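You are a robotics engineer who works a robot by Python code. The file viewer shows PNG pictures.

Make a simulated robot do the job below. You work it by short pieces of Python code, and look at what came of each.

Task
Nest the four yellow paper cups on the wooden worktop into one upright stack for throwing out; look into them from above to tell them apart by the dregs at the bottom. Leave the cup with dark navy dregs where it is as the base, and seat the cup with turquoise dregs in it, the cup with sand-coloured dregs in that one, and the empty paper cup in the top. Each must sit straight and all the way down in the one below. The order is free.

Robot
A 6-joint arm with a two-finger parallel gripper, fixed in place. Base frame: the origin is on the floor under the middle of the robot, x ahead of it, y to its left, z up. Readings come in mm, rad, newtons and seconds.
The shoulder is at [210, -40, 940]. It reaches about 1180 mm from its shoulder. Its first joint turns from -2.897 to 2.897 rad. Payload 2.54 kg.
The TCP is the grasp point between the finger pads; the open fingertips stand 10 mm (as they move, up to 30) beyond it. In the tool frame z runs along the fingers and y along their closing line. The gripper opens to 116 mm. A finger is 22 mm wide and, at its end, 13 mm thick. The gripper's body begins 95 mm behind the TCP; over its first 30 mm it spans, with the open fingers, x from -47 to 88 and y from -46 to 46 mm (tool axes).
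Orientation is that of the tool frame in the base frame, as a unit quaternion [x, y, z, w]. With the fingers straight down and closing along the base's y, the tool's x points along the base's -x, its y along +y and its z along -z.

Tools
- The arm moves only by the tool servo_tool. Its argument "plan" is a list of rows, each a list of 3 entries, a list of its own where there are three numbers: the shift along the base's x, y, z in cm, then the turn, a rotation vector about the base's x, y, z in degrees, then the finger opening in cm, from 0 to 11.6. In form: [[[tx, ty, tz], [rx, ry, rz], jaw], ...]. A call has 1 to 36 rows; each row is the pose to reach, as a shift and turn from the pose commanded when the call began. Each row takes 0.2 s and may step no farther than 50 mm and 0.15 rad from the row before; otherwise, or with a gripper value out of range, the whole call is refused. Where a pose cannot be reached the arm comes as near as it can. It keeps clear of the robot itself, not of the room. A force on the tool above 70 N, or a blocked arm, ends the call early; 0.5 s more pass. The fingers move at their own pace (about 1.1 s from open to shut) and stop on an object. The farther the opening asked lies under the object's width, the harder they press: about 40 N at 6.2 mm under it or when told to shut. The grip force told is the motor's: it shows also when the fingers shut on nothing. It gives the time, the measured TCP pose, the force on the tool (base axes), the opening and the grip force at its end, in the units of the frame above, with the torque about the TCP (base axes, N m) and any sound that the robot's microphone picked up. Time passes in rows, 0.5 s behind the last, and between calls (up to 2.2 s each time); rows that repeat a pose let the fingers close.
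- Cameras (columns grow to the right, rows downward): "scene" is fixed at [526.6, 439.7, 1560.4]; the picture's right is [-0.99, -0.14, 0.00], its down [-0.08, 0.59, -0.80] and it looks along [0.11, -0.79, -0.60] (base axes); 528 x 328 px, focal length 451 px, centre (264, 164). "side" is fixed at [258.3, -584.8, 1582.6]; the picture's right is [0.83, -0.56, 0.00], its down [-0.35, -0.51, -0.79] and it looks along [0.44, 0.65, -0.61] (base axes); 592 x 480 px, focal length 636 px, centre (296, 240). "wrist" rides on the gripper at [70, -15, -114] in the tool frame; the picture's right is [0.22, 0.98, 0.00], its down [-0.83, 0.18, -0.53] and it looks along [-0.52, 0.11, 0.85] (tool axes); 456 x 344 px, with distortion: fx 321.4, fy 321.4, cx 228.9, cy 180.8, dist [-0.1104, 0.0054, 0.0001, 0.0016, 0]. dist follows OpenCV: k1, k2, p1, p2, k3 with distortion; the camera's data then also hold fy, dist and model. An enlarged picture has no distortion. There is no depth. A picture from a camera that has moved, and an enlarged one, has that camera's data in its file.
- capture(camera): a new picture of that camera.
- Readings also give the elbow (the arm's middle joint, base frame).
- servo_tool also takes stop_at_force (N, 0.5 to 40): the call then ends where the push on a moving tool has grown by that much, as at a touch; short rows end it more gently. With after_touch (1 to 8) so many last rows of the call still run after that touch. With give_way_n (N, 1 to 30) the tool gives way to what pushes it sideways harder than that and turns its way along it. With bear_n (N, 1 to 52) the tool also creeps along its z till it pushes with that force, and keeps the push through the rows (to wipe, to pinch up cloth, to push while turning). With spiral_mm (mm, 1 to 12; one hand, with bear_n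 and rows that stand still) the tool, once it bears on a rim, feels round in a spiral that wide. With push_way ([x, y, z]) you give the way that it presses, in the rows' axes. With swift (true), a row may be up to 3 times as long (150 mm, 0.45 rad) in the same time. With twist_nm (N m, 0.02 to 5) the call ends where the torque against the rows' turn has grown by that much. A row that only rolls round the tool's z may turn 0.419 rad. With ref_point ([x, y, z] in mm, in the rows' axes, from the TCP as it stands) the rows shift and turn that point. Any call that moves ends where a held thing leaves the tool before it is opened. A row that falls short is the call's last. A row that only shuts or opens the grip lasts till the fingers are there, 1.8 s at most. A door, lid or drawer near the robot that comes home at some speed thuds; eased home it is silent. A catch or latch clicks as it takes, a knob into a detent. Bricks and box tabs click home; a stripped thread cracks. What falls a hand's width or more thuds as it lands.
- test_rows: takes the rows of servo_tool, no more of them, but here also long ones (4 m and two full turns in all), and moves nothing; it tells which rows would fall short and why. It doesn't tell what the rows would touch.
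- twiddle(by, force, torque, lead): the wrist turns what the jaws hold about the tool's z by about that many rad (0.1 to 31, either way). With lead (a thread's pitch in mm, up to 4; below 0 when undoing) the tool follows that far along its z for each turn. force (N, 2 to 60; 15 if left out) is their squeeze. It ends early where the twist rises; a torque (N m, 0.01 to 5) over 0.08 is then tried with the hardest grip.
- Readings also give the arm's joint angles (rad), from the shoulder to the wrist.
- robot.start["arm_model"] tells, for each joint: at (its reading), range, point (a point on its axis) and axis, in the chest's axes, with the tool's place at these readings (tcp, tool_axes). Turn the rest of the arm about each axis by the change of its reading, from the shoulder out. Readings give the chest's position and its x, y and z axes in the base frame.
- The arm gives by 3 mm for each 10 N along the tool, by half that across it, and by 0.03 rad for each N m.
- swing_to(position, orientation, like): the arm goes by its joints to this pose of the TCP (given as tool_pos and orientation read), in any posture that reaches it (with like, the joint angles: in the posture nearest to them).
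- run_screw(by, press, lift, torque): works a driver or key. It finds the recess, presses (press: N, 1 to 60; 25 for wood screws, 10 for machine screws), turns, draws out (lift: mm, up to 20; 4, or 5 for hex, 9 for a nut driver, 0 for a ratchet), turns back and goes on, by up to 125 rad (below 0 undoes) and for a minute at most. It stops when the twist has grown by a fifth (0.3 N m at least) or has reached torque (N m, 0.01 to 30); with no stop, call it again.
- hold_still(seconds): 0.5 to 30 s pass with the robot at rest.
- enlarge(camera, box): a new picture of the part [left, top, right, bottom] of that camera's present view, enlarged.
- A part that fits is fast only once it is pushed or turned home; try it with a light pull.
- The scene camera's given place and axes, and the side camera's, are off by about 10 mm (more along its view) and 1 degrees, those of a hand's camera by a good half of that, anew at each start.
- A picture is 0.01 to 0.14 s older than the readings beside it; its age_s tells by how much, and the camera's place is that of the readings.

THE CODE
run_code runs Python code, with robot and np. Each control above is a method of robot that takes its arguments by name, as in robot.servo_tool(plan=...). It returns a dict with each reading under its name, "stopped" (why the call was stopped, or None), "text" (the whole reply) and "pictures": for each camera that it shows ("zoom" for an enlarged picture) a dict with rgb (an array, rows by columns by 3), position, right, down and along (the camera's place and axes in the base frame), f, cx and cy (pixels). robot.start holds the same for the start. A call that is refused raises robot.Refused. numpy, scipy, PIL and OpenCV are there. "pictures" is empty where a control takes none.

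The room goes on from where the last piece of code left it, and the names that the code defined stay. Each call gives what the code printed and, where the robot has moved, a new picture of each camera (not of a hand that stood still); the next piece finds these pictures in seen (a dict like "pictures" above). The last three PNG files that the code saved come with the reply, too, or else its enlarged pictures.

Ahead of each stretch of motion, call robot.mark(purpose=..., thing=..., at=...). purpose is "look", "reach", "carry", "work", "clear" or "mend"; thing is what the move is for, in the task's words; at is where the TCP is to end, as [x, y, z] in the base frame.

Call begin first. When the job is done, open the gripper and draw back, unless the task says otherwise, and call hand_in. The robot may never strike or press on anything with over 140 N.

Request:
begin()

```text
The code runs in /workdir/runs/start0.
time_s: 0.0
tool_pos: [517.6, -192.0, 1252.3]
orientation: [0.001, 1.0, 0.001, 0.001]
ft_force: [-0.5, 0.2, 0.0]
ft_torque: [0.01, -0.03, 0.0]
gripper_width: 115.8
grasp_force: 0.1
joint angles: [0.456, -0.297, 0.0, 1.229, 0.002, 1.569, -0.456]
elbow: [93.1, 14.8, 1367.1]
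chest position: [210.9, -0.1, 939.4]
chest axes: [[1.0, 0.0, -0.0005], [0.0, 1.0, 0.0004], [0.0005, -0.0004, 1.0]]
at 0 s; pictures: scene, wrist, side
```

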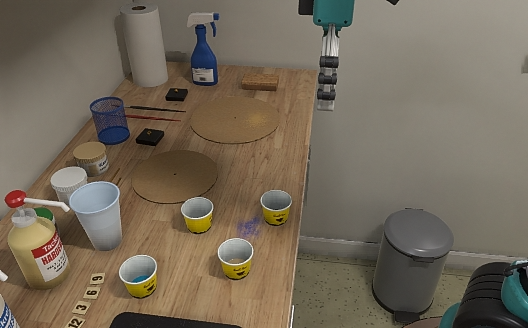

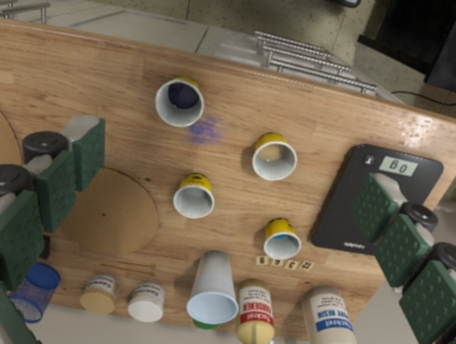

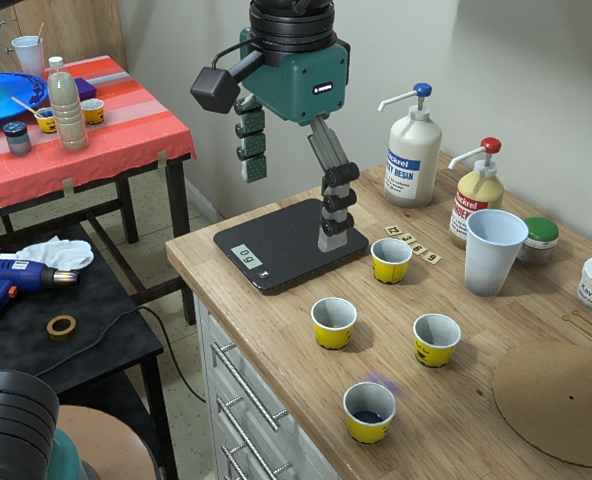

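```python
import cv2, json
from PIL import Image
print(robot.start.keys())
for k,v in robot.start['pictures'].items():
    print(k,{a:b for a,b in v.items() if a!='rgb'})
print(robot.start['arm_model'])
Z={}
Z['scene']=robot.enlarge(camera='scene',box=[105,175,305,305])['pictures']['zoom']
Z['side']=robot.enlarge(camera='side',box=[280,225,500,455])['pictures']['zoom']
Z['wrist']=robot.enlarge(camera='wrist',box=[135,65,325,275])['pictures']['zoom']
for k,v in Z.items():
    print(k,v['rgb'].shape,{a:b for a,b in v.items() if a!='rgb'})
```

```text
dict_keys(['stopped', 'text', 'time_s', 'tool_pos', 'orientation', 'ft_force', 'ft_torque', 'gripper_width', 'grasp_force', 'joint angles', 'elbow', 'chest position', 'chest axes', 'pictures', 'arm_model'])
scene {'position': array([ 526.6,  439.7, 1560.4]), 'right': array([-0.9908, -0.1353,  0.    ]), 'down': array([-0.081 ,  0.5933, -0.8009]), 'along': array([ 0.1083, -0.7935, -0.5988]), 'f': 450.6, 'cx': 264.0, 'cy': 164.0, 'age_s': 0.061}
wrist {'position': array([ 449.4, -206.1, 1365.9]), 'right': array([-2.144e-01,  9.768e-01,  8.000e-04]), 'down': array([0.8253, 0.1808, 0.5348]), 'along': array([ 0.5222,  0.1153, -0.8449]), 'f': 321.4, 'cx': 228.9, 'cy': 180.8, 'fy': 321.4, 'dist': array([-1.104e-01,  5.400e-03,  1.000e-04,  1.600e-03,  0.000e+00]), 'model': 'radial', 'age_s': 0.029}
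side {'position': array([ 258.3, -584.8, 1582.6]), 'right': array([ 0.8271, -0.5621,  0.    ]), 'down': array([-0.3452, -0.5079, -0.7892]), 'along': array([ 0.4436,  0.6527, -0.6142]), 'f': 635.5, 'cx': 296.0, 'cy': 240.0, 'age_s': 0.057}
{'at': [0.45571, -0.29583, 0.0, 1.22889, 0.0014, 1.5694, -0.45623], 'range': [[-2.86234, 2.86234], [-0.90757, 1.46608], [0.0, 0.0], [0.48869, 2.9147], [-2.86234, 2.86234], [-2.00713, 2.00713], [-3.00197, 3.00197]], 'point': [[-0.4, -39.7, -159.2], [-0.5, -39.6, 0.8], [-35.5, -22.4, 128.6], [-117.3, 17.7, 426.6], [216.6, -146.0, 559.2], [306.4, -190.0, 559.3], [306.6, -190.0, 494.3]], 'axis': [[0.0005, -0.0004, -1.0], [0.0, 0.0, 0.0], [0.0, 0.0, 0.0], [0.0, 0.0, 0.0], [0.8979, -0.4402, 0.0007], [0.4401, 0.8979, 0.0013], [0.0024, 0.0003, -1.0]], 'slides': [False, False, False, False, False, False, False], 'tcp': [307.0, -189.9, 314.3], 'tool_axes': [[-1.0, -0.0005, -0.0024], [-0.0005, 1.0, 0.0003], [0.0024, 0.0003, -1.0]]}
scene (328, 528, 3) {'position': array([ 526.6,  439.7, 1560.4]), 'right': array([-0.9908, -0.1353,  0.    ]), 'down': array([-0.081 ,  0.5933, -0.8009]), 'along': array([ 0.1083, -0.7935, -0.5988]), 'f': 1136.9, 'cx': 412.9, 'cy': -27.8, 'age_s': 0.061}
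side (480, 592, 3) {'position': array([ 258.3, -584.8, 1582.6]), 'right': array([ 0.8271, -0.5621,  0.    ]), 'down': array([-0.3452, -0.5079, -0.7892]), 'along': array([ 0.4436,  0.6527, -0.6142]), 'f': 1326.3, 'cx': 99.8, 'cy': 31.3, 'age_s': 0.057}
wrist (347, 456, 3) {'position': array([ 449.4, -206.1, 1365.9]), 'right': array([-2.144e-01,  9.768e-01,  8.000e-04]), 'down': array([0.8253, 0.1808, 0.5348]), 'along': array([ 0.5222,  0.1153, -0.8449]), 'f': 518.4, 'cx': 226.4, 'cy': 191.6, 'age_s': 0.029}
at 0 s; pictures: 002_zoom.png, 003_zoom.png, 004_zoom.png
```

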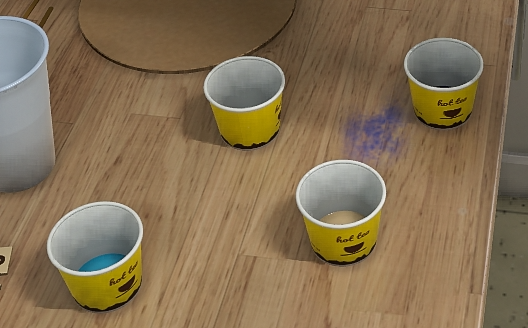

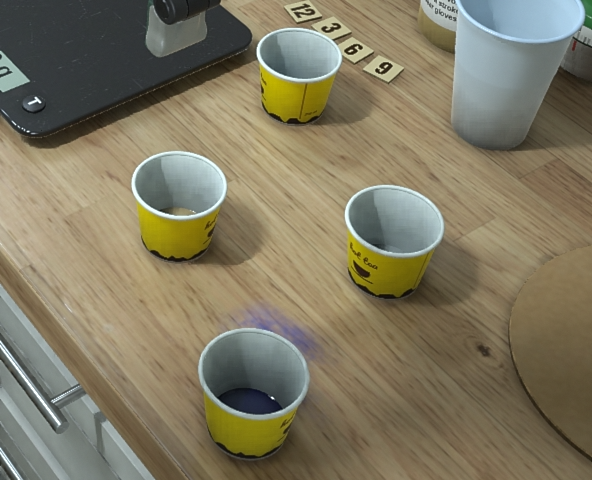

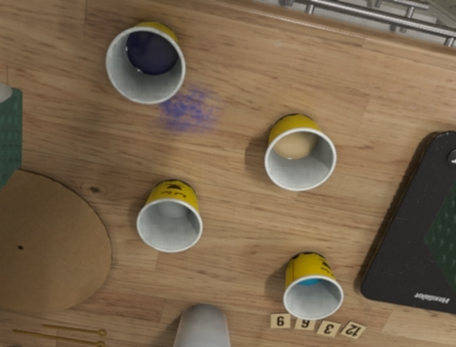

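```python
cen={'scene':{'N':(276,207),'S':(236,258),'E':(197,214),'T':(139,275)},
     'side':{'N':(369,413),'S':(334,323),'E':(437,340),'T':(391,261)},
     'wrist':{'N':(180,102),'S':(274,157),'E':(194,196),'T':(282,239)}}
half={'scene':(48,30),'side':(50,40),'wrist':(42,32)}
ZZ={}
for cam in cen:
    for c,(u,v) in cen[cam].items():
        a,b=half[cam]
        ZZ[cam,c]=robot.enlarge(camera=cam,box=[u-a,v-b,u+a,v+b])['pictures']['zoom']
    ims=[ZZ[cam,c]['rgb'] for c in 'NSET']
    print([i.shape for i in ims])
    h=min(i.shape[0] for i in ims);w=min(i.shape[1] for i in ims)
    ims=[i[:h,:w] for i in ims]
    Image.fromarray(np.vstack([np.hstack(ims[:2]),np.hstack(ims[2:])])).save(f'm_{cam}.png')
```

```text
[(328, 528, 3), (328, 528, 3), (328, 528, 3), (328, 528, 3)]
[(480, 592, 3), (480, 592, 3), (480, 592, 3), (480, 592, 3)]
[(347, 456, 3), (347, 456, 3), (347, 456, 3), (347, 456, 3)]
at 0 s; pictures: m_scene.png, m_side.png, m_wrist.png
```

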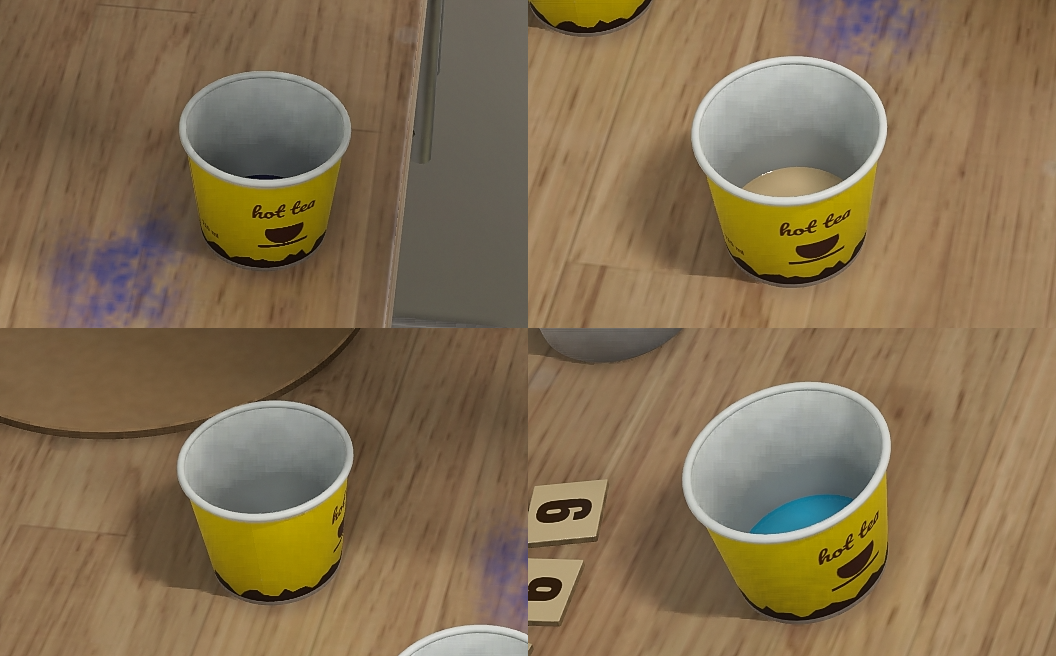

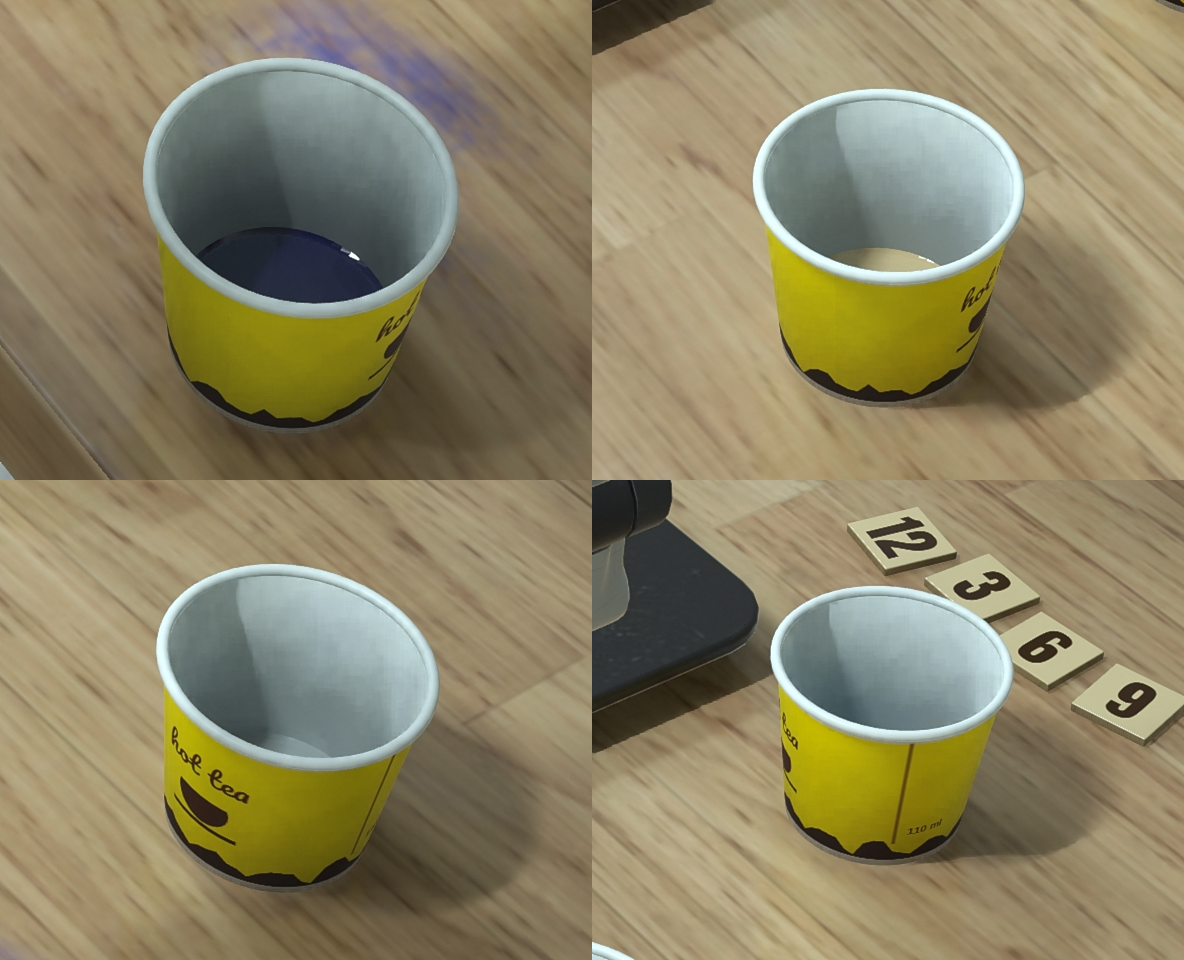

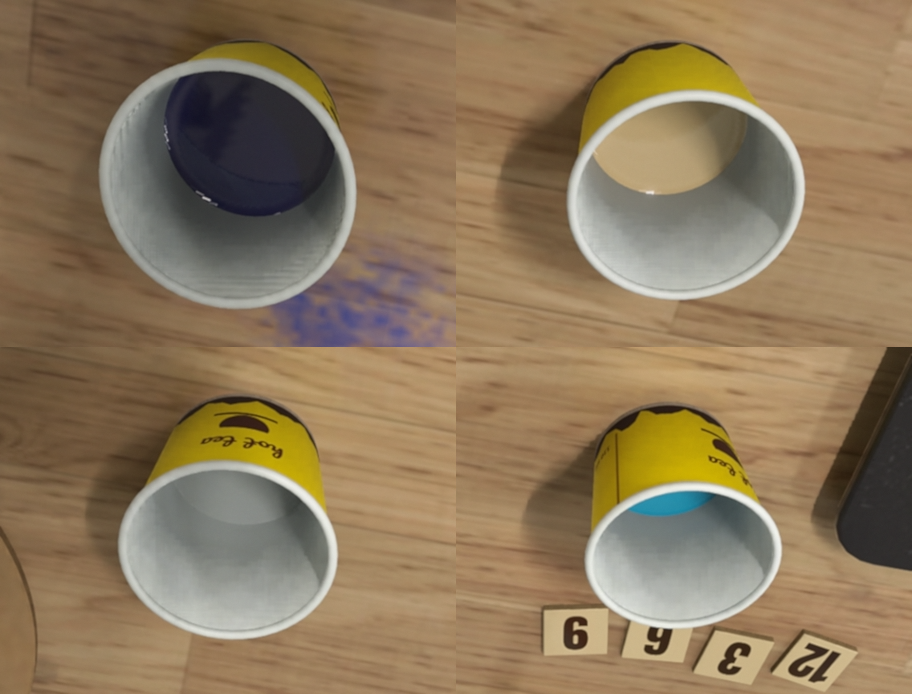

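```python
from scipy import ndimage as ndi
from scipy.optimize import least_squares
from scipy.spatial.transform import Rotation as Rot
def rimcontour(p,seed=None,thr=None):
    rgb=p['rgb']
    f=cv2.GaussianBlur(rgb,(0,0),0.8).astype(float)
    w=(f[...,0]-f[...,2])/(f.sum(2)/3+8)   # warm measure
    if thr is None: thr=0.2
    m=w<thr
    m=ndi.binary_opening(m,iterations=2)
    m=ndi.binary_fill_holes(m)
    m=ndi.binary_opening(m,structure=cv2.getStructuringElement(cv2.MORPH_ELLIPSE,(41,41)))
    lab,n=ndi.label(m)
    h,wd=m.shape
    if seed is None: seed=(wd//2,h//2-20)
    best=min(range(1,n+1),key=lambda i:np.hypot(*(np.array(ndi.center_of_mass(lab==i))[::-1]-seed)))
    cs,_=cv2.findContours((lab==best).astype(np.uint8),cv2.RETR_EXTERNAL,cv2.CHAIN_APPROX_NONE)
    pts=max(cs,key=len)[:,0,:].astype(np.float32)
    keep=np.ones(len(pts),bool)
    for it in range(6):
        e=cv2.fitEllipse(pts[keep])
        (cx,cy),(a,b),t=e;t=np.radians(t)
        d=pts-[cx,cy];x=d@[np.cos(t),np.sin(t)];y=d@[-np.sin(t),np.cos(t)]
        r=(np.hypot(x/(a/2),y/(b/2))-1)*(a+b)/4
        keep=np.abs(r)<max(1.0,2*np.std(r[keep]))
    e=(e[0],(e[1][0]+1,e[1][1]+1),e[2])
    return e,keep.mean()
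def epts(e,n=36):
    (cx,cy),(a,b),t=e;t=np.radians(t);s=np.linspace(0,2*np.pi,n,endpoint=False)
    x=a/2*np.cos(s);y=b/2*np.sin(s)
    return np.c_[cx+x*np.cos(t)-y*np.sin(t),cy+x*np.sin(t)+y*np.cos(t)]
EL={}
for cam in cen:
    ims=[]
    for c in 'NSET':
        e,k=rimcontour(ZZ[cam,c],thr={'scene':.25,'side':.15,'wrist':.3}[cam])
        EL[cam,c]=e;print(cam,c,np.round(e[0],1),np.round(e[1],1),round(k,2))
        im=ZZ[cam,c]['rgb'].copy()
        for q in epts(e,72): cv2.circle(im,tuple(int(round(x)) for x in q),1,(255,0,0),-1)
        ims.append(im)
    Image.fromarray(np.vstack([np.hstack(ims[:2]),np.hstack(ims[2:])])).save(f'm_{cam}.png')
```

```text
scene N [264.6 128.5] [116.9 172.5] 0.99
scene S [263.6 125.4] [157.3 200.9] 0.6
scene E [264.7 132.3] [119.9 178.2] 0.99
scene T [257.9 133.9] [153.3 215.4] 1.0
side N [312.7 161.3] [311.4 338.7] 0.71
side S [296.2 185.5] [195.8 273.6] 0.97
side E [297.4 186.2] [200.9 289. ] 0.98
side T [299.2 182.9] [155.3 246.4] 0.94
wrist N [266.  207.5] [245.2 377.5] 0.66
wrist S [229.4 195.1] [208.1 241.8] 1.0
wrist E [227.4 203. ] [178.4 222.2] 1.0
wrist T [226.9 208.5] [146.4 199.4] 1.0
at 0 s; pictures: m_scene.png, m_side.png, m_wrist.png
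```

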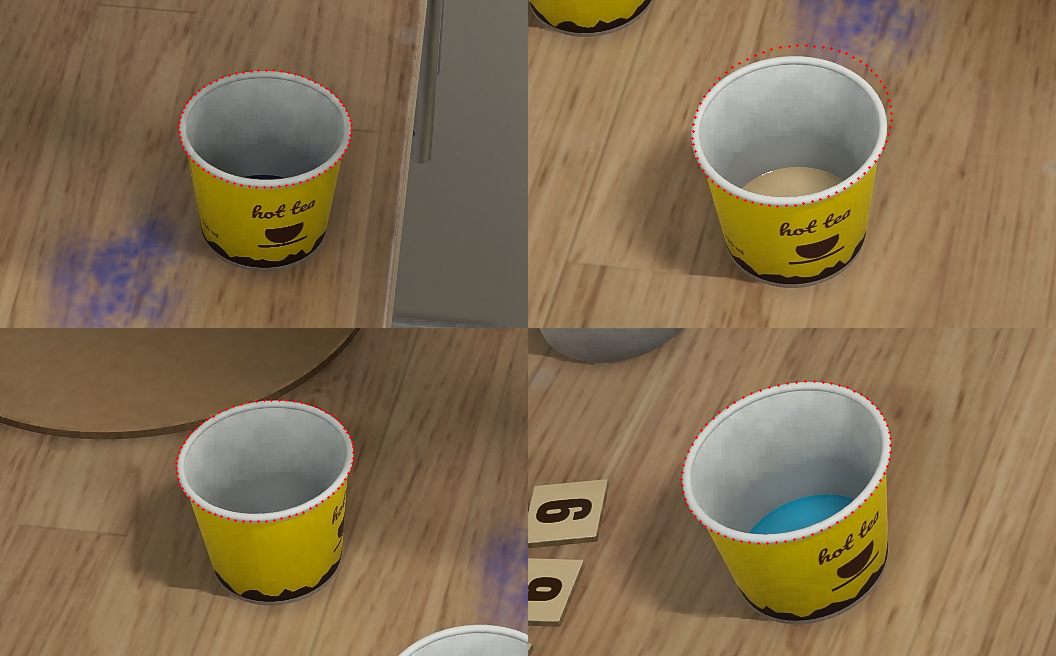

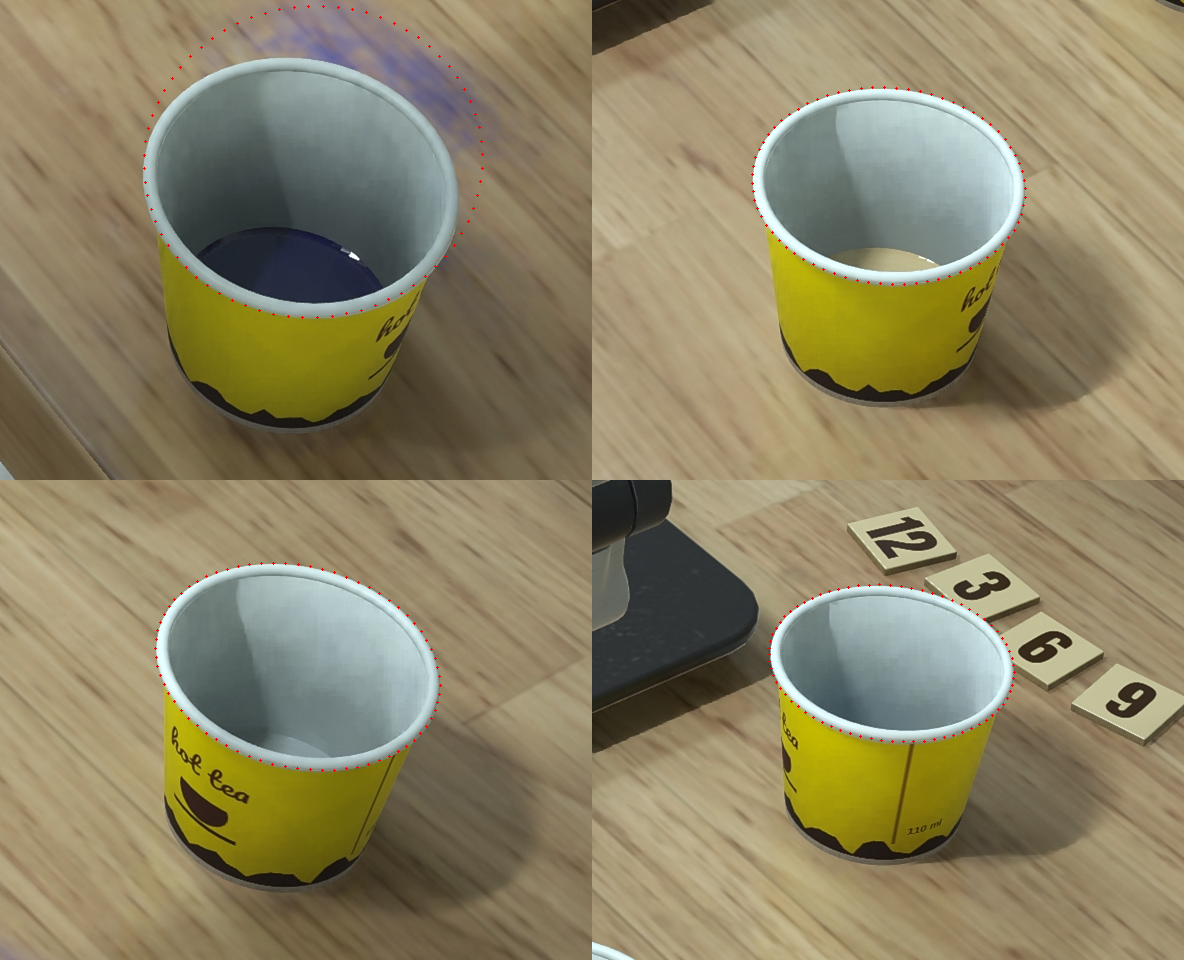

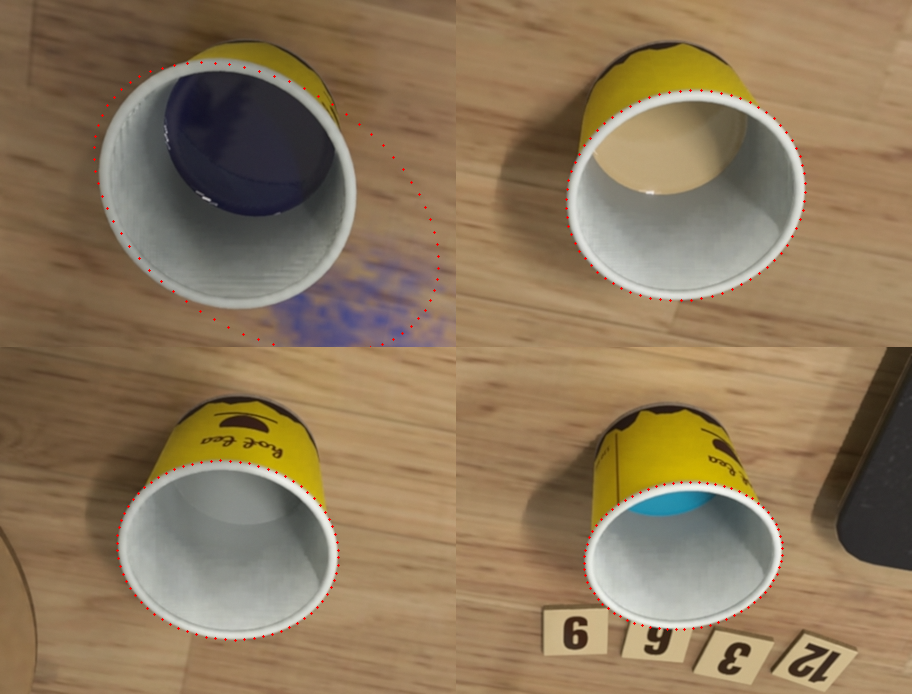

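```python
rng=np.random.default_rng(0)
def eres(e,pts):
    (cx,cy),(a,b),t=e;t=np.radians(t)
    d=pts-[cx,cy];x=d@[np.cos(t),np.sin(t)];y=d@[-np.sin(t),np.cos(t)]
    return (np.hypot(x/(a/2),y/(b/2))-1)*(a+b)/4
def ransac_e(pts,tol=1.0):
    pts=pts.astype(np.float32);best=None
    for i in range(600):
        e=cv2.fitEllipse(pts[rng.choice(len(pts),6,replace=False)])
        if not(min(e[1])>20): continue
        k=np.abs(eres(e,pts))<tol
        if best is None or k.sum()>best.sum(): best=k
    for i in range(3):
        e=cv2.fitEllipse(pts[best]);best=np.abs(eres(e,pts))<tol
    return e,best.mean()
def refine(p,e,w=5):
    b=cv2.GaussianBlur(p['rgb'][...,2].astype(np.float32),(0,0),0.8)
    P=epts(e,180);c=np.array(e[0]);out=[]
    s=np.arange(-w,w+.01,.25)
    for q in P:
        n=(q-c)/np.linalg.norm(q-c);L=q+s[:,None]*n
        v=ndi.map_coordinates(b,[L[:,1],L[:,0]],order=3)
        g=np.gradient(v);out.append(L[np.argmin(g)])
    return ransac_e(np.array(out),0.8)
def rimfit(p,thr=0.2,seed=None):
    f=cv2.GaussianBlur(p['rgb'],(0,0),0.8).astype(float)
    w=(f[...,0]-f[...,2])/(f.sum(2)/3+8)
    m=ndi.binary_fill_holes(ndi.binary_opening(w<thr,iterations=2))
    m=ndi.binary_opening(m,structure=cv2.getStructuringElement(cv2.MORPH_ELLIPSE,(41,41)))
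    lab,n=ndi.label(m);h,wd=m.shape
    if seed is None: seed=(wd//2,h//2-20)
    best=min(range(1,n+1),key=lambda i:np.hypot(*(np.array(ndi.center_of_mass(lab==i))[::-1]-seed)))
    cs,_=cv2.findContours((lab==best).astype(np.uint8),cv2.RETR_EXTERNAL,cv2.CHAIN_APPROX_NONE)
    e,k=ransac_e(max(cs,key=len)[:,0,:])
    return refine(p,e)
for cam in cen:
    for c in 'NSET':
        e,k=rimfit(ZZ[cam,c],thr={'scene':.25,'side':.15,'wrist':.3}[cam])
        EL[cam,c]=e;print(cam,c,np.round(e[0],1),np.round(e[1],1),round(k,2))
def camRP(p,d=None):
    R=np.array([p['right'],p['down'],p['along']]).T  # cam->base
    U,_,Vt=np.linalg.svd(R);R=U@Vt
    P=np.array(p['position'],float)
    if d is not None:
        P=P+R@d[:3];R=R@Rot.from_rotvec(d[3:]).as_matrix()
    return R,P
def rays(p,uv,d=None):
    R,P=camRP(p,d);uv=np.atleast_2d(uv).astype(float)+0.5
    r=np.c_[(uv[:,0]-p['cx'])/p['f'],(uv[:,1]-p['cy'])/p['f'],np.ones(len(uv))]@R.T
    return P,r/np.linalg.norm(r,axis=1)[:,None]
def onz(p,uv,z,d=None):
    P,r=rays(p,uv,d);return P+r*((z-P[2])/r[:,2])[:,None]
def proj(p,X,d=None):
    R,P=camRP(p,d);q=(np.atleast_2d(X)-P)@R
    return np.c_[q[:,0]/q[:,2]*p['f']+p['cx'],q[:,1]/q[:,2]*p['f']+p['cy']]-0.5
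def tri(obs):
    A=np.zeros((3,3));b=np.zeros(3)
    for P,r in obs:
        M=np.eye(3)-np.outer(r[0],r[0]);A+=M;b+=M@P
    X=np.linalg.solve(A,b)
    return X,[round(float(np.linalg.norm(np.cross(X-P,r[0]))),1) for P,r in obs]
X0={}
for c in 'NSET':
    X0[c],r=tri([rays(ZZ[cam,c],EL[cam,c][0]) for cam in cen]);print(c,X0[c].round(1),r)
TH=np.linspace(0,2*np.pi,720,endpoint=False)
def torus_res(p,uv,C,Rc,rt,d):
    P,r=rays(p,uv,d)
    ring=C+np.c_[Rc*np.cos(TH),Rc*np.sin(TH),0*TH]-P
    t=r@ring.T
    dist=np.sqrt(np.maximum((ring**2).sum(1)[None]-t**2,0)).min(1)
    Q=P+r*((C[2]-P[2])/r[:,2])[:,None]
    sg=np.sign(np.hypot(*(Q[:,:2]-C[:2]).T)-Rc)
    return dist*sg-rt
sig={'scene':np.r_[6,6,12,[np.radians(.6)]*3],'side':np.r_[6,6,12,[np.radians(.6)]*3],'wrist':np.r_[3.5,3.5,6,[np.radians(.35)]*3]}
cams=['scene','side','wrist']
def res(x):
    out=[]
    for i,cam in enumerate(cams):
        d=x[10+6*i:16+6*i]
        out.append(d)
        for j,c in enumerate('NSET'):
            out.append(torus_res(ZZ[cam,c],epts(EL[cam,c],12),np.r_[x[2*j:2*j+2],x[8]],x[9],1.4,d*sig[cam])/0.2)
    return np.concatenate(out)
x0=np.r_[np.concatenate([X0[c][:2] for c in 'NSET']),np.mean([X0[c][2] for c in 'NSET']),30,np.zeros(18)]
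s=least_squares(res,x0,diff_step=None,x_scale=1.0,jac='3-point')
print(s.x.round(2),s.cost)
print(np.sqrt(np.diag(np.linalg.inv(s.jac.T@s.jac))).round(2))
D={cam:s.x[10+6*i:16+6*i]*sig[cam] for i,cam in enumerate(cams)}
CUP={c:np.r_[s.x[2*j:2*j+2],s.x[8]] for j,c in enumerate('NSET')}
```

```text
scene N [264.6 128.9] [117.1 171.9] 0.89
scene S [260.8 130.6] [149. 196.] 0.99
scene E [264.7 132.7] [119.8 177.4] 0.9
scene T [258.1 134.2] [153.  214.8] 1.0
side N [300.6 187.7] [257.1 319.5] 0.95
side S [296.4 186.5] [196.  272.4] 0.87
side E [297.3 187.3] [201.4 287.5] 0.91
side T [298.9 184.4] [156.5 243.7] 0.81
wrist N [227.3 183. ] [242.8 264.5] 1.0
wrist S [229.4 194.3] [207.6 239.7] 1.0
wrist E [227.5 202.1] [178.3 220.2] 1.0
wrist T [226.9 207.7] [146.  197.1] 1.0
N [ 596.9 -238.9  961. ] [3.1, 3.2, 0.9]
S [652.7 -93.3 961.3] [3.2, 3.5, 0.7]
E [ 748.9 -196.1  960.4] [3.4, 3.1, 0.3]
T [809.7 -32.5 960.7] [3.5, 3.3, 0.4]
[ 6.0094e+02 -2.4035e+02  6.5589e+02 -9.5480e+01  7.5210e+02 -1.9707e+02
  8.1199e+02 -3.4330e+01  9.6249e+02  3.0170e+01  1.8000e-01 -3.1000e-01
  1.9000e-01  1.9000e-01 -7.4000e-01  2.2000e-01 -5.6000e-01  5.4000e-01
  2.8000e-01  2.0000e-02  3.8000e-01 -1.2400e+00  5.0000e-02  5.5000e-01
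  4.6000e-01 -1.9000e-01 -7.1000e-01 -5.0000e-01] 16.231849946981725
[1.75 2.9  1.68 2.67 2.   2.91 2.31 2.92 2.72 0.27 0.48 0.43 0.56 0.14
 0.32 0.23 0.5  0.43 0.59 0.12 0.3  0.25 0.75 0.58 0.6  0.29 0.44 0.54]
at 0 s; pictures: none, as the robot has not moved
```

```python
def circ(C,r,n=90):
    t=np.linspace(0,2*np.pi,n,endpoint=False);return np.array(C)+np.c_[r*np.cos(t),r*np.sin(t),0*t]
bp={('side','N'):[(285,433),(200,403),(360,412),(175,368)],('side','S'):[(290,407),(215,385),(355,386),(193,355)],('side','E'):[(275,412),(200,391),(340,393)],('side','T'):[(285,385),(215,362),(345,363)],
('scene','S'):[(275,288),(215,270),(322,268)],('wrist','S'):[(210,40),(150,65),(265,55)],('wrist','E'):[(240,47),(185,67),(300,74)]}
def r2(x):
    o=[]
    for (cam,c),uv in bp.items():
        Q=onz(ZZ[cam,c],uv,x[0],D[cam]);o.append(np.hypot(*(Q[:,:2]-CUP[c][:2]).T)-x[1])
    return np.concatenate(o)
s2=least_squares(r2,[910,22]);print(s2.x,s2.fun.round(1))
zb,rb=s2.x
ims=[]
for cam,c in [('side','N'),('side','S'),('side','E'),('side','T')]:
    im=cv2.resize(ZZ[cam,c]['rgb'],None,fx=1.5,fy=1.5,interpolation=cv2.INTER_CUBIC)
    for C,r in [(np.r_[CUP[c][:2],zb],rb),(CUP[c],30.17),(CUP[c]-[0,0,10],28.5)]:
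        for q in proj(ZZ[cam,c],circ(C,r),D[cam]): cv2.circle(im,tuple(int(round((x+.5)*1.5-.5)) for x in q),1,(255,0,0),-1)
    ims.append(im[60:700,150:750])
Image.fromarray(np.vstack([np.hstack(ims[:2]),np.hstack(ims[2:])])).save('m.png')
sp=robot.start['pictures']
# neighbours
print('big cup rim',tri([rays(sp['scene'],(95,196),D['scene']),rays(sp['side'],(497,227),D['side'])]))
print('big cup base',onz(sp['side'],[(483,286)],zb,D['side']))
print('scale corners',onz(sp['side'],[(368,243),(266,291),(215,237)],zb+15,D['side']))
print('red pump',tri([rays(sp['scene'],(15,197),D['scene']),rays(sp['side'],(491,144),D['side'])]))
print('red pump tip',tri([rays(sp['scene'],(67,209),D['scene']),rays(sp['side'],(452,166),D['side'])]))
print('tiles',onz(sp['side'],[(393,230),(408,239),(418,249),(432,258)],zb+3,D['side']))
```

```text
[911.95123257  23.25305325] [-0.   0.9  0.2  0.5 -0.2  0.6 -0.7  0.2 -0.2  1.3 -0.7 -0.4  0.1 -2.
  0.4 -0.3  0.9 -0.1  0.4  0.4 -0.5 -0.1 -0.8]
big cup rim (array([ 919.14006551, -134.3817974 , 1027.3345233 ]), [0.4, 0.4])
big cup base [[ 921.20942775 -135.44394686  911.95123257]]
scale corners [[825.52578981  34.02803843 926.95123257]
 [621.77374784  26.63669116 926.95123257]
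 [620.65195096 186.41879462 926.95123257]]
red pump (array([ 990.49942612,  -39.24257077, 1098.14634234]), [0.0, 0.0])
red pump tip (array([ 908.78024551,  -39.1947066 , 1084.28608633]), [1.6, 1.6])
tiles [[895.72006452  50.1850823  914.95123257]
 [900.44132134  16.72285358 914.95123257]
 [896.09716818 -12.98116572 914.95123257]
 [899.25489413 -43.24056281 914.95123257]]
at 0 s; pictures: m.png
```

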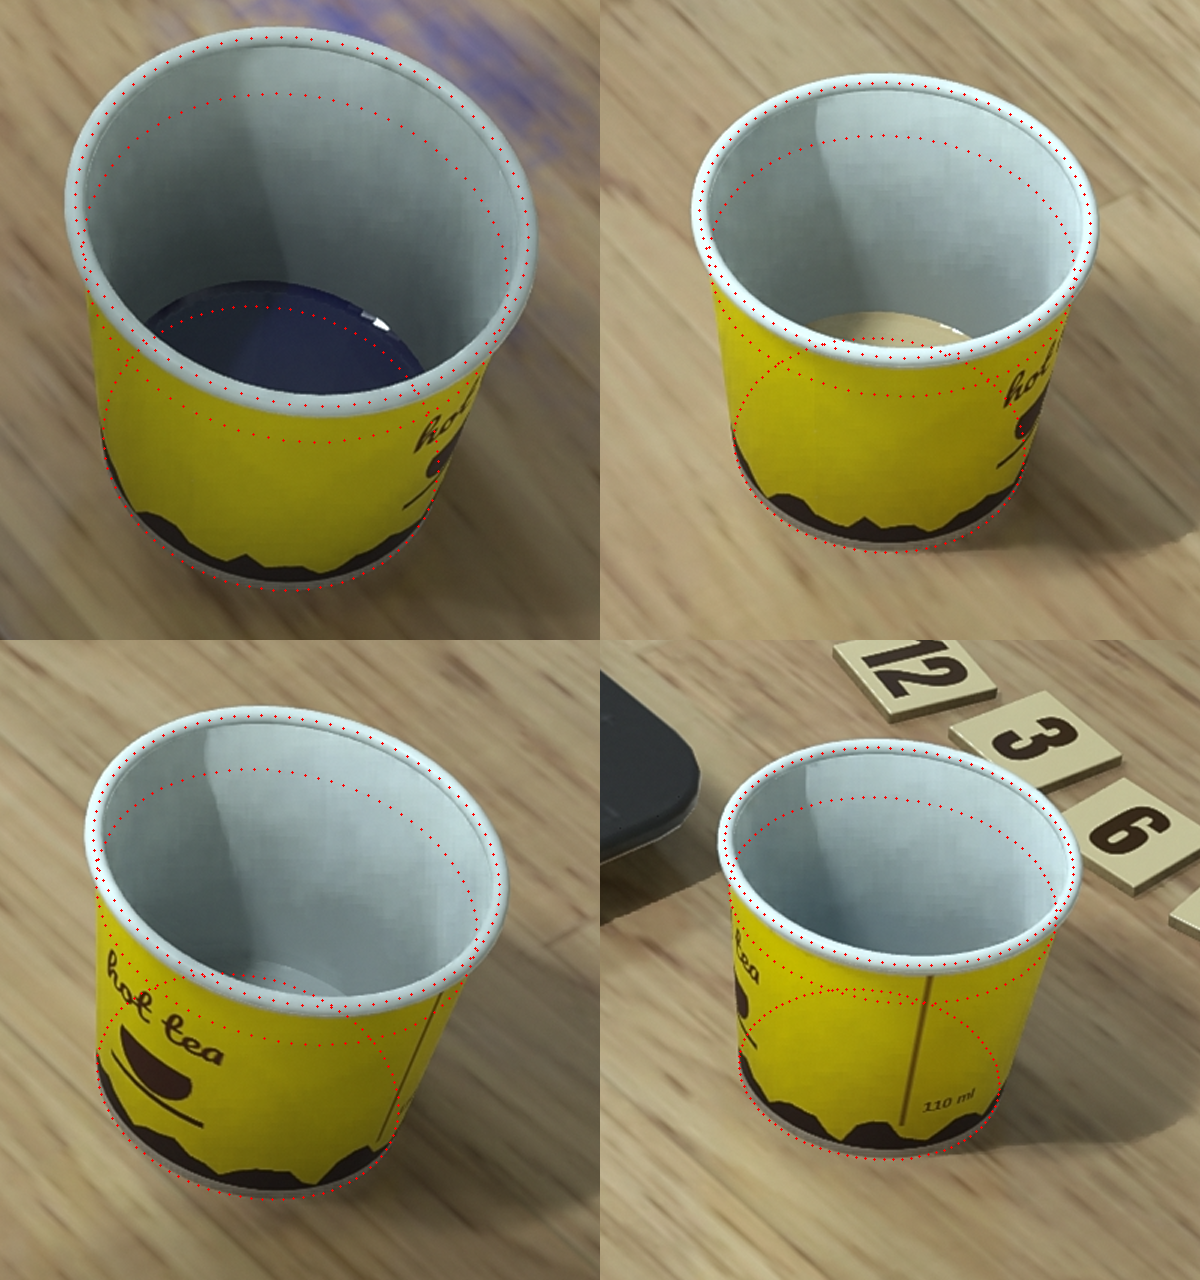

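```python
G={}
G['side']=robot.enlarge(camera='side',box=[185,70,405,260])['pictures']['zoom']
G['scene']=robot.enlarge(camera='scene',box=[250,10,410,120])['pictures']['zoom']
G['wrist']=robot.enlarge(camera='wrist',box=[0,0,456,344])['pictures']['zoom']
for k in G: Image.fromarray(cv2.resize(G[k]['rgb'],None,fx=2,fy=2,interpolation=cv2.INTER_CUBIC)).save(f'g_{k}.png')
tp=np.array(robot.start['tool_pos'])
for k in G:
    print(k,(proj(G[k],[tp+[0,58,-10],tp+[0,-58,-10],tp+[0,58,0],tp+[0,-58,0]],D[k])*2).round(0).tolist())
```

```text
side [[401.0, 578.0], [759.0, 895.0], [400.0, 534.0], [762.0, 848.0]]
scene [[511.0, 574.0], [523.0, 366.0], [514.0, 537.0], [526.0, 332.0]]
wrist [[681.0, 370.0], [213.0, 279.0], [695.0, 393.0], [196.0, 297.0]]
at 0 s; pictures: g_side.png, g_scene.png, g_wrist.png
```

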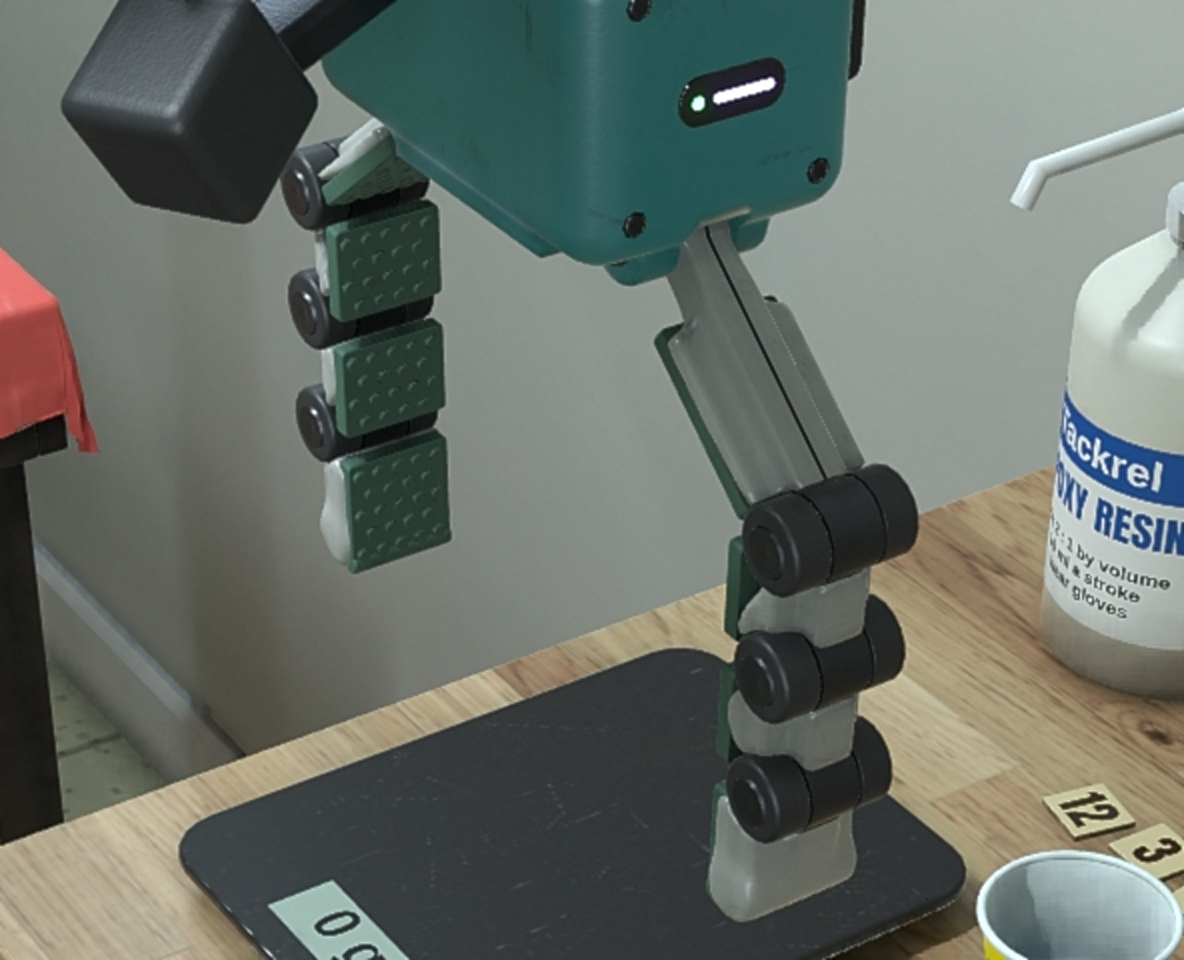

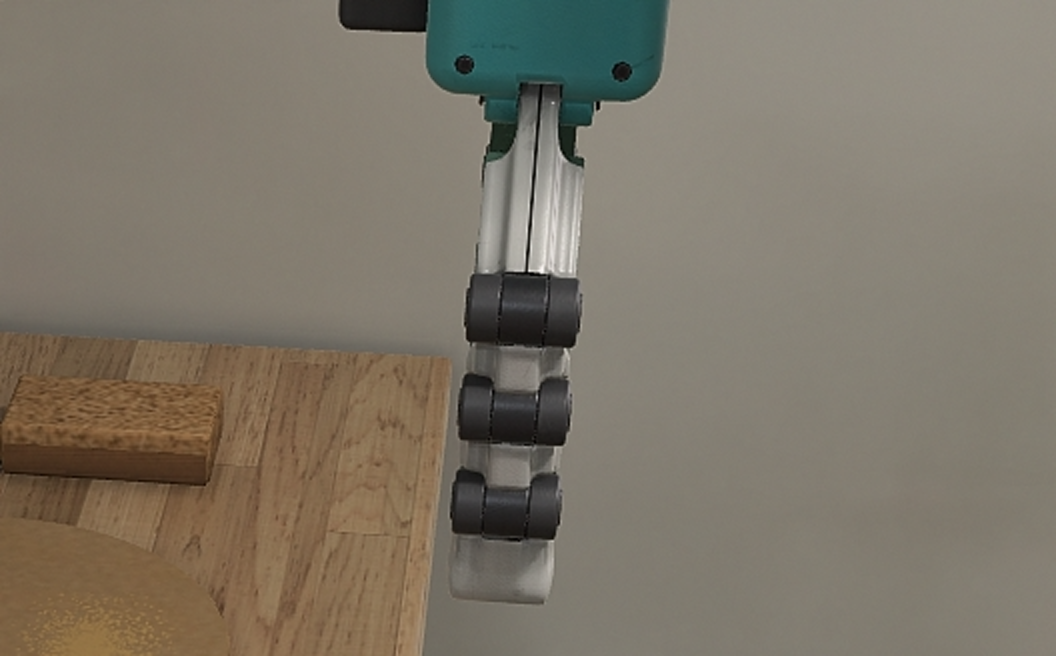

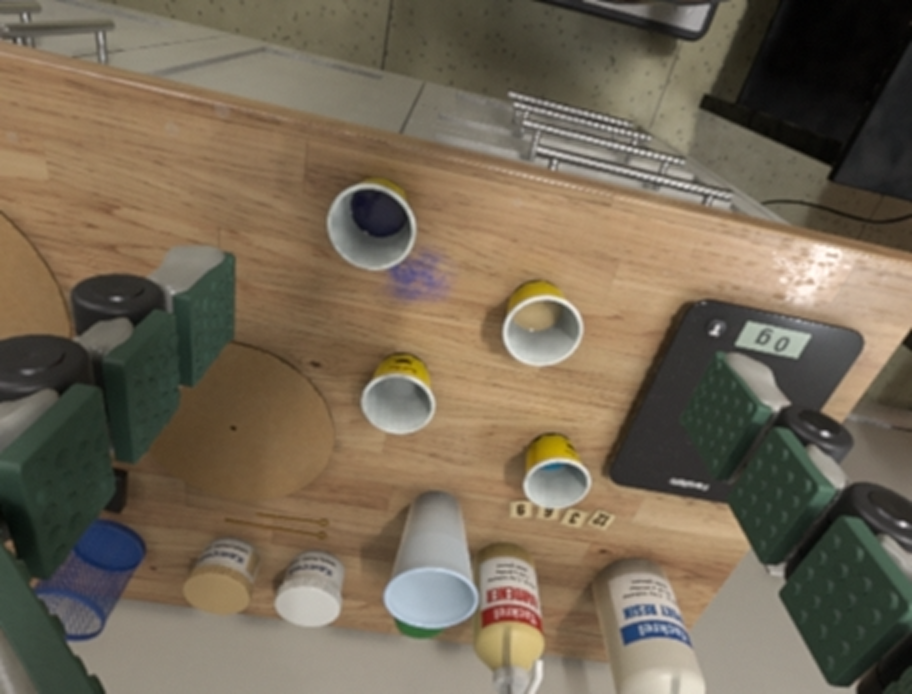

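```python
F0={}
F0['wL']=robot.enlarge(camera='wrist',box=[50,105,130,165])['pictures']['zoom']
F0['wR']=robot.enlarge(camera='wrist',box=[330,160,410,220])['pictures']['zoom']
F0['sF']=robot.enlarge(camera='side',box=[205,115,305,195])['pictures']['zoom']
F0['sN']=robot.enlarge(camera='side',box=[285,185,385,265])['pictures']['zoom']
F0['c']=robot.enlarge(camera='scene',box=[282,65,370,120])['pictures']['zoom']
def up(p,k=2): return cv2.resize(p['rgb'],None,fx=k,fy=k,interpolation=cv2.INTER_CUBIC)
Image.fromarray(np.hstack([up(F0['wL']),up(F0['wR'])])).save('a.png')
Image.fromarray(np.hstack([up(F0['sF'],1),up(F0['sN'],1)])).save('b.png')
Image.fromarray(up(F0['c'])).save('c.png')
```

```text
at 0 s; pictures: a.png, b.png, c.png
```

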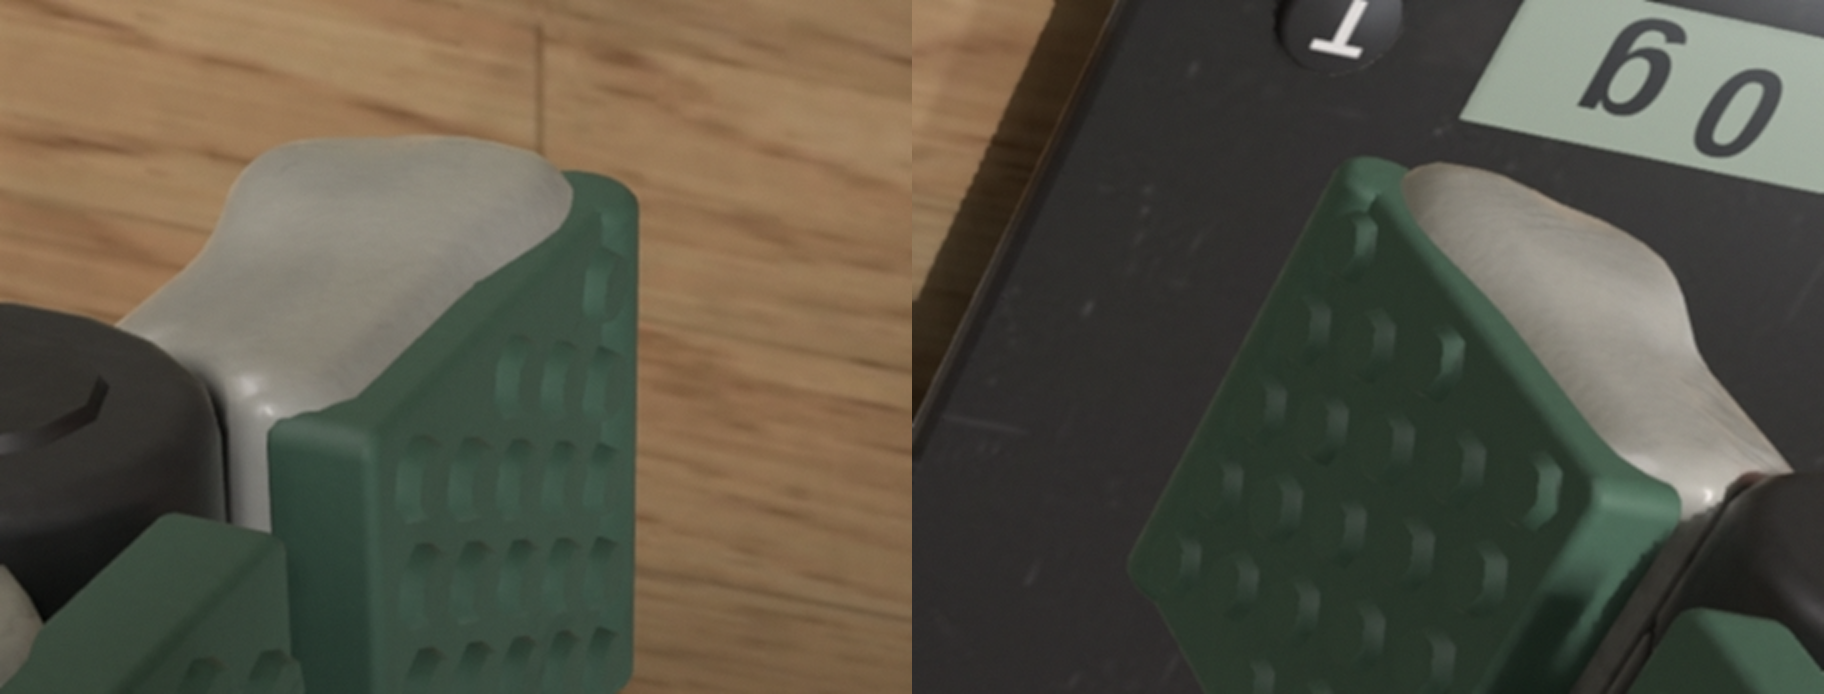

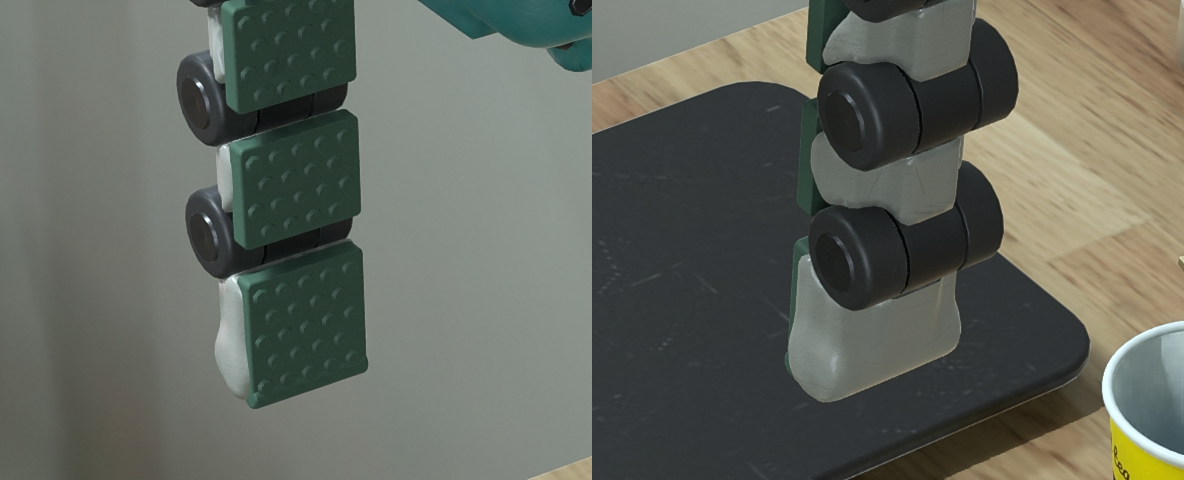

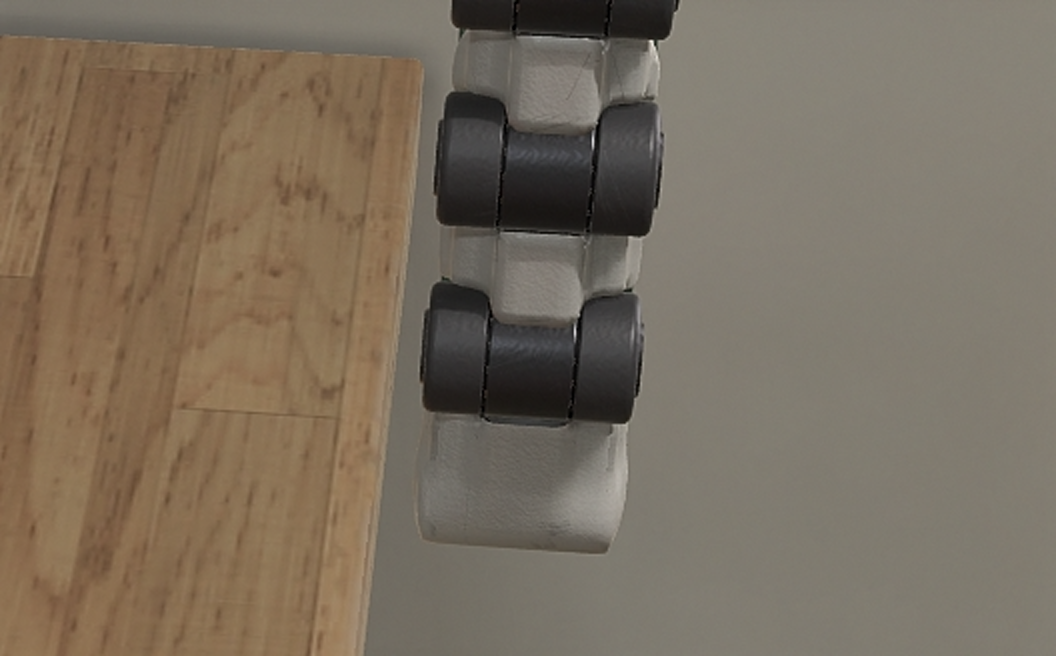

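```python
def pose(r): return np.array(r['tool_pos'],float),Rot.from_quat(r['orientation']).as_matrix()
st=robot.start
print(st['tool_pos'],st['orientation'])
# observations
RIM=[(cam,ZZ[cam,c],epts(EL[cam,c],12),c) for cam in cams for c in 'NSET']
# pad: cam,pic,uv,reading,sx,sy,top?,state key
PAD=[('side',F0['sF'],(254,409),st,1,1,0,'open'),('side',F0['sF'],(369,370),st,-1,1,0,'open'),
('side',F0['sF'],(247,277),st,1,1,1,'open'),('side',F0['sF'],(361,247),st,-1,1,1,'open'),
('wrist',F0['wR'],(216,79),st,1,1,0,'open'),('wrist',F0['wR'],(106,285),st,-1,1,0,'open'),('wrist',F0['wR'],(340,242),st,1,1,1,'open'),
('wrist',F0['wL'],(320,95),st,1,-1,0,'open'),('wrist',F0['wL'],(316,342),st,-1,-1,0,'open'),('wrist',F0['wL'],(186,215),st,1,-1,1,'open')]
def ba(states=('open',),verbose=True):
    def res(x):
        d={cam:x[10+6*i:16+6*i]*sig[cam] for i,cam in enumerate(cams)}
        out=[x[10:28],[(x[28]-10.5)/1,(x[30])/0.7,(x[31]-10)/1.5]]
        for cam,p,uv,c in RIM:
            j='NSET'.index(c)
            out.append(torus_res(p,uv,np.r_[x[2*j:2*j+2],x[8]],x[9],1.4,d[cam])/0.3)
        for cam,p,uv,r,sx,sy,top,k in PAD:
            T,R=pose(r)
            X=T+R@[sx*x[28],sy*(r['gripper_width']/2+x[30]),x[31+states.index(k)]-top*x[29]]
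            e=(proj(p,X,d[cam])[0]-uv)/p['f']*np.linalg.norm(X-p['position'])
            out.append(e/0.5)
        return np.concatenate(out)
    x0=np.r_[s.x,10.5,22,0,[10]*len(states)]
    o=least_squares(res,x0,jac='3-point')
    sd=np.sqrt(np.diag(np.linalg.inv(o.jac.T@o.jac)))
    np.set_printoptions(suppress=True,linewidth=150)
    print('cost',o.cost)
    print('cups',o.x[:10].round(1),sd[:10].round(1));print('cam',o.x[10:28].round(1));print('pad',o.x[28:].round(1),sd[28:].round(1))
    print('padres',(o.fun[-2*len(PAD):]*.5).round(1))
    return {cam:o.x[10+6*i:16+6*i]*sig[cam] for i,cam in enumerate(cams)},{c:np.r_[o.x[2*j:2*j+2],o.x[8]] for j,c in enumerate('NSET')},o
D,CUP,o=ba()
print(robot.test_rows(plan=[[[29.4,15.8,-22],[0,0,0],8],[[29.4,15.8,-28],[0,0,0],8],[[8.3,-4.8,-20],[0,0,0],8],[[8.3,-4.8,-28],[0,0,0],8]])['text'])
```

```text
[517.6, -192.0, 1252.3] [0.001, 1.0, 0.001, 0.001]
cost 16.267550611509193
cups [ 598.  -245.3  653.3 -100.1  749.6 -202.1  809.8  -39.   960.5   30.3] [1.6 0.8 2.1 1.3 3.1 0.9 3.6 2.  3.8 0.3]
cam [ 0.5 -0.4  0.4  0.3 -0.6  0.3 -0.5  1.3 -0.2  0.   0.4 -1.1 -1.1 -0.4  0.2  0.  -0.7 -0.2]
pad [11.  23.7 -0.   9.4] [0.2 0.5 0.6 1.4]
padres [-0.3 -0.2 -0.3 -0.3  0.   0.9  0.6 -0.4 -0.  -0.3 -0.1 -0.1  0.   0.4 -0.3 -0.3 -0.2 -0.4  0.4  0.8]
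every row is in reach
at 0 s; pictures: scene, wrist, side
```

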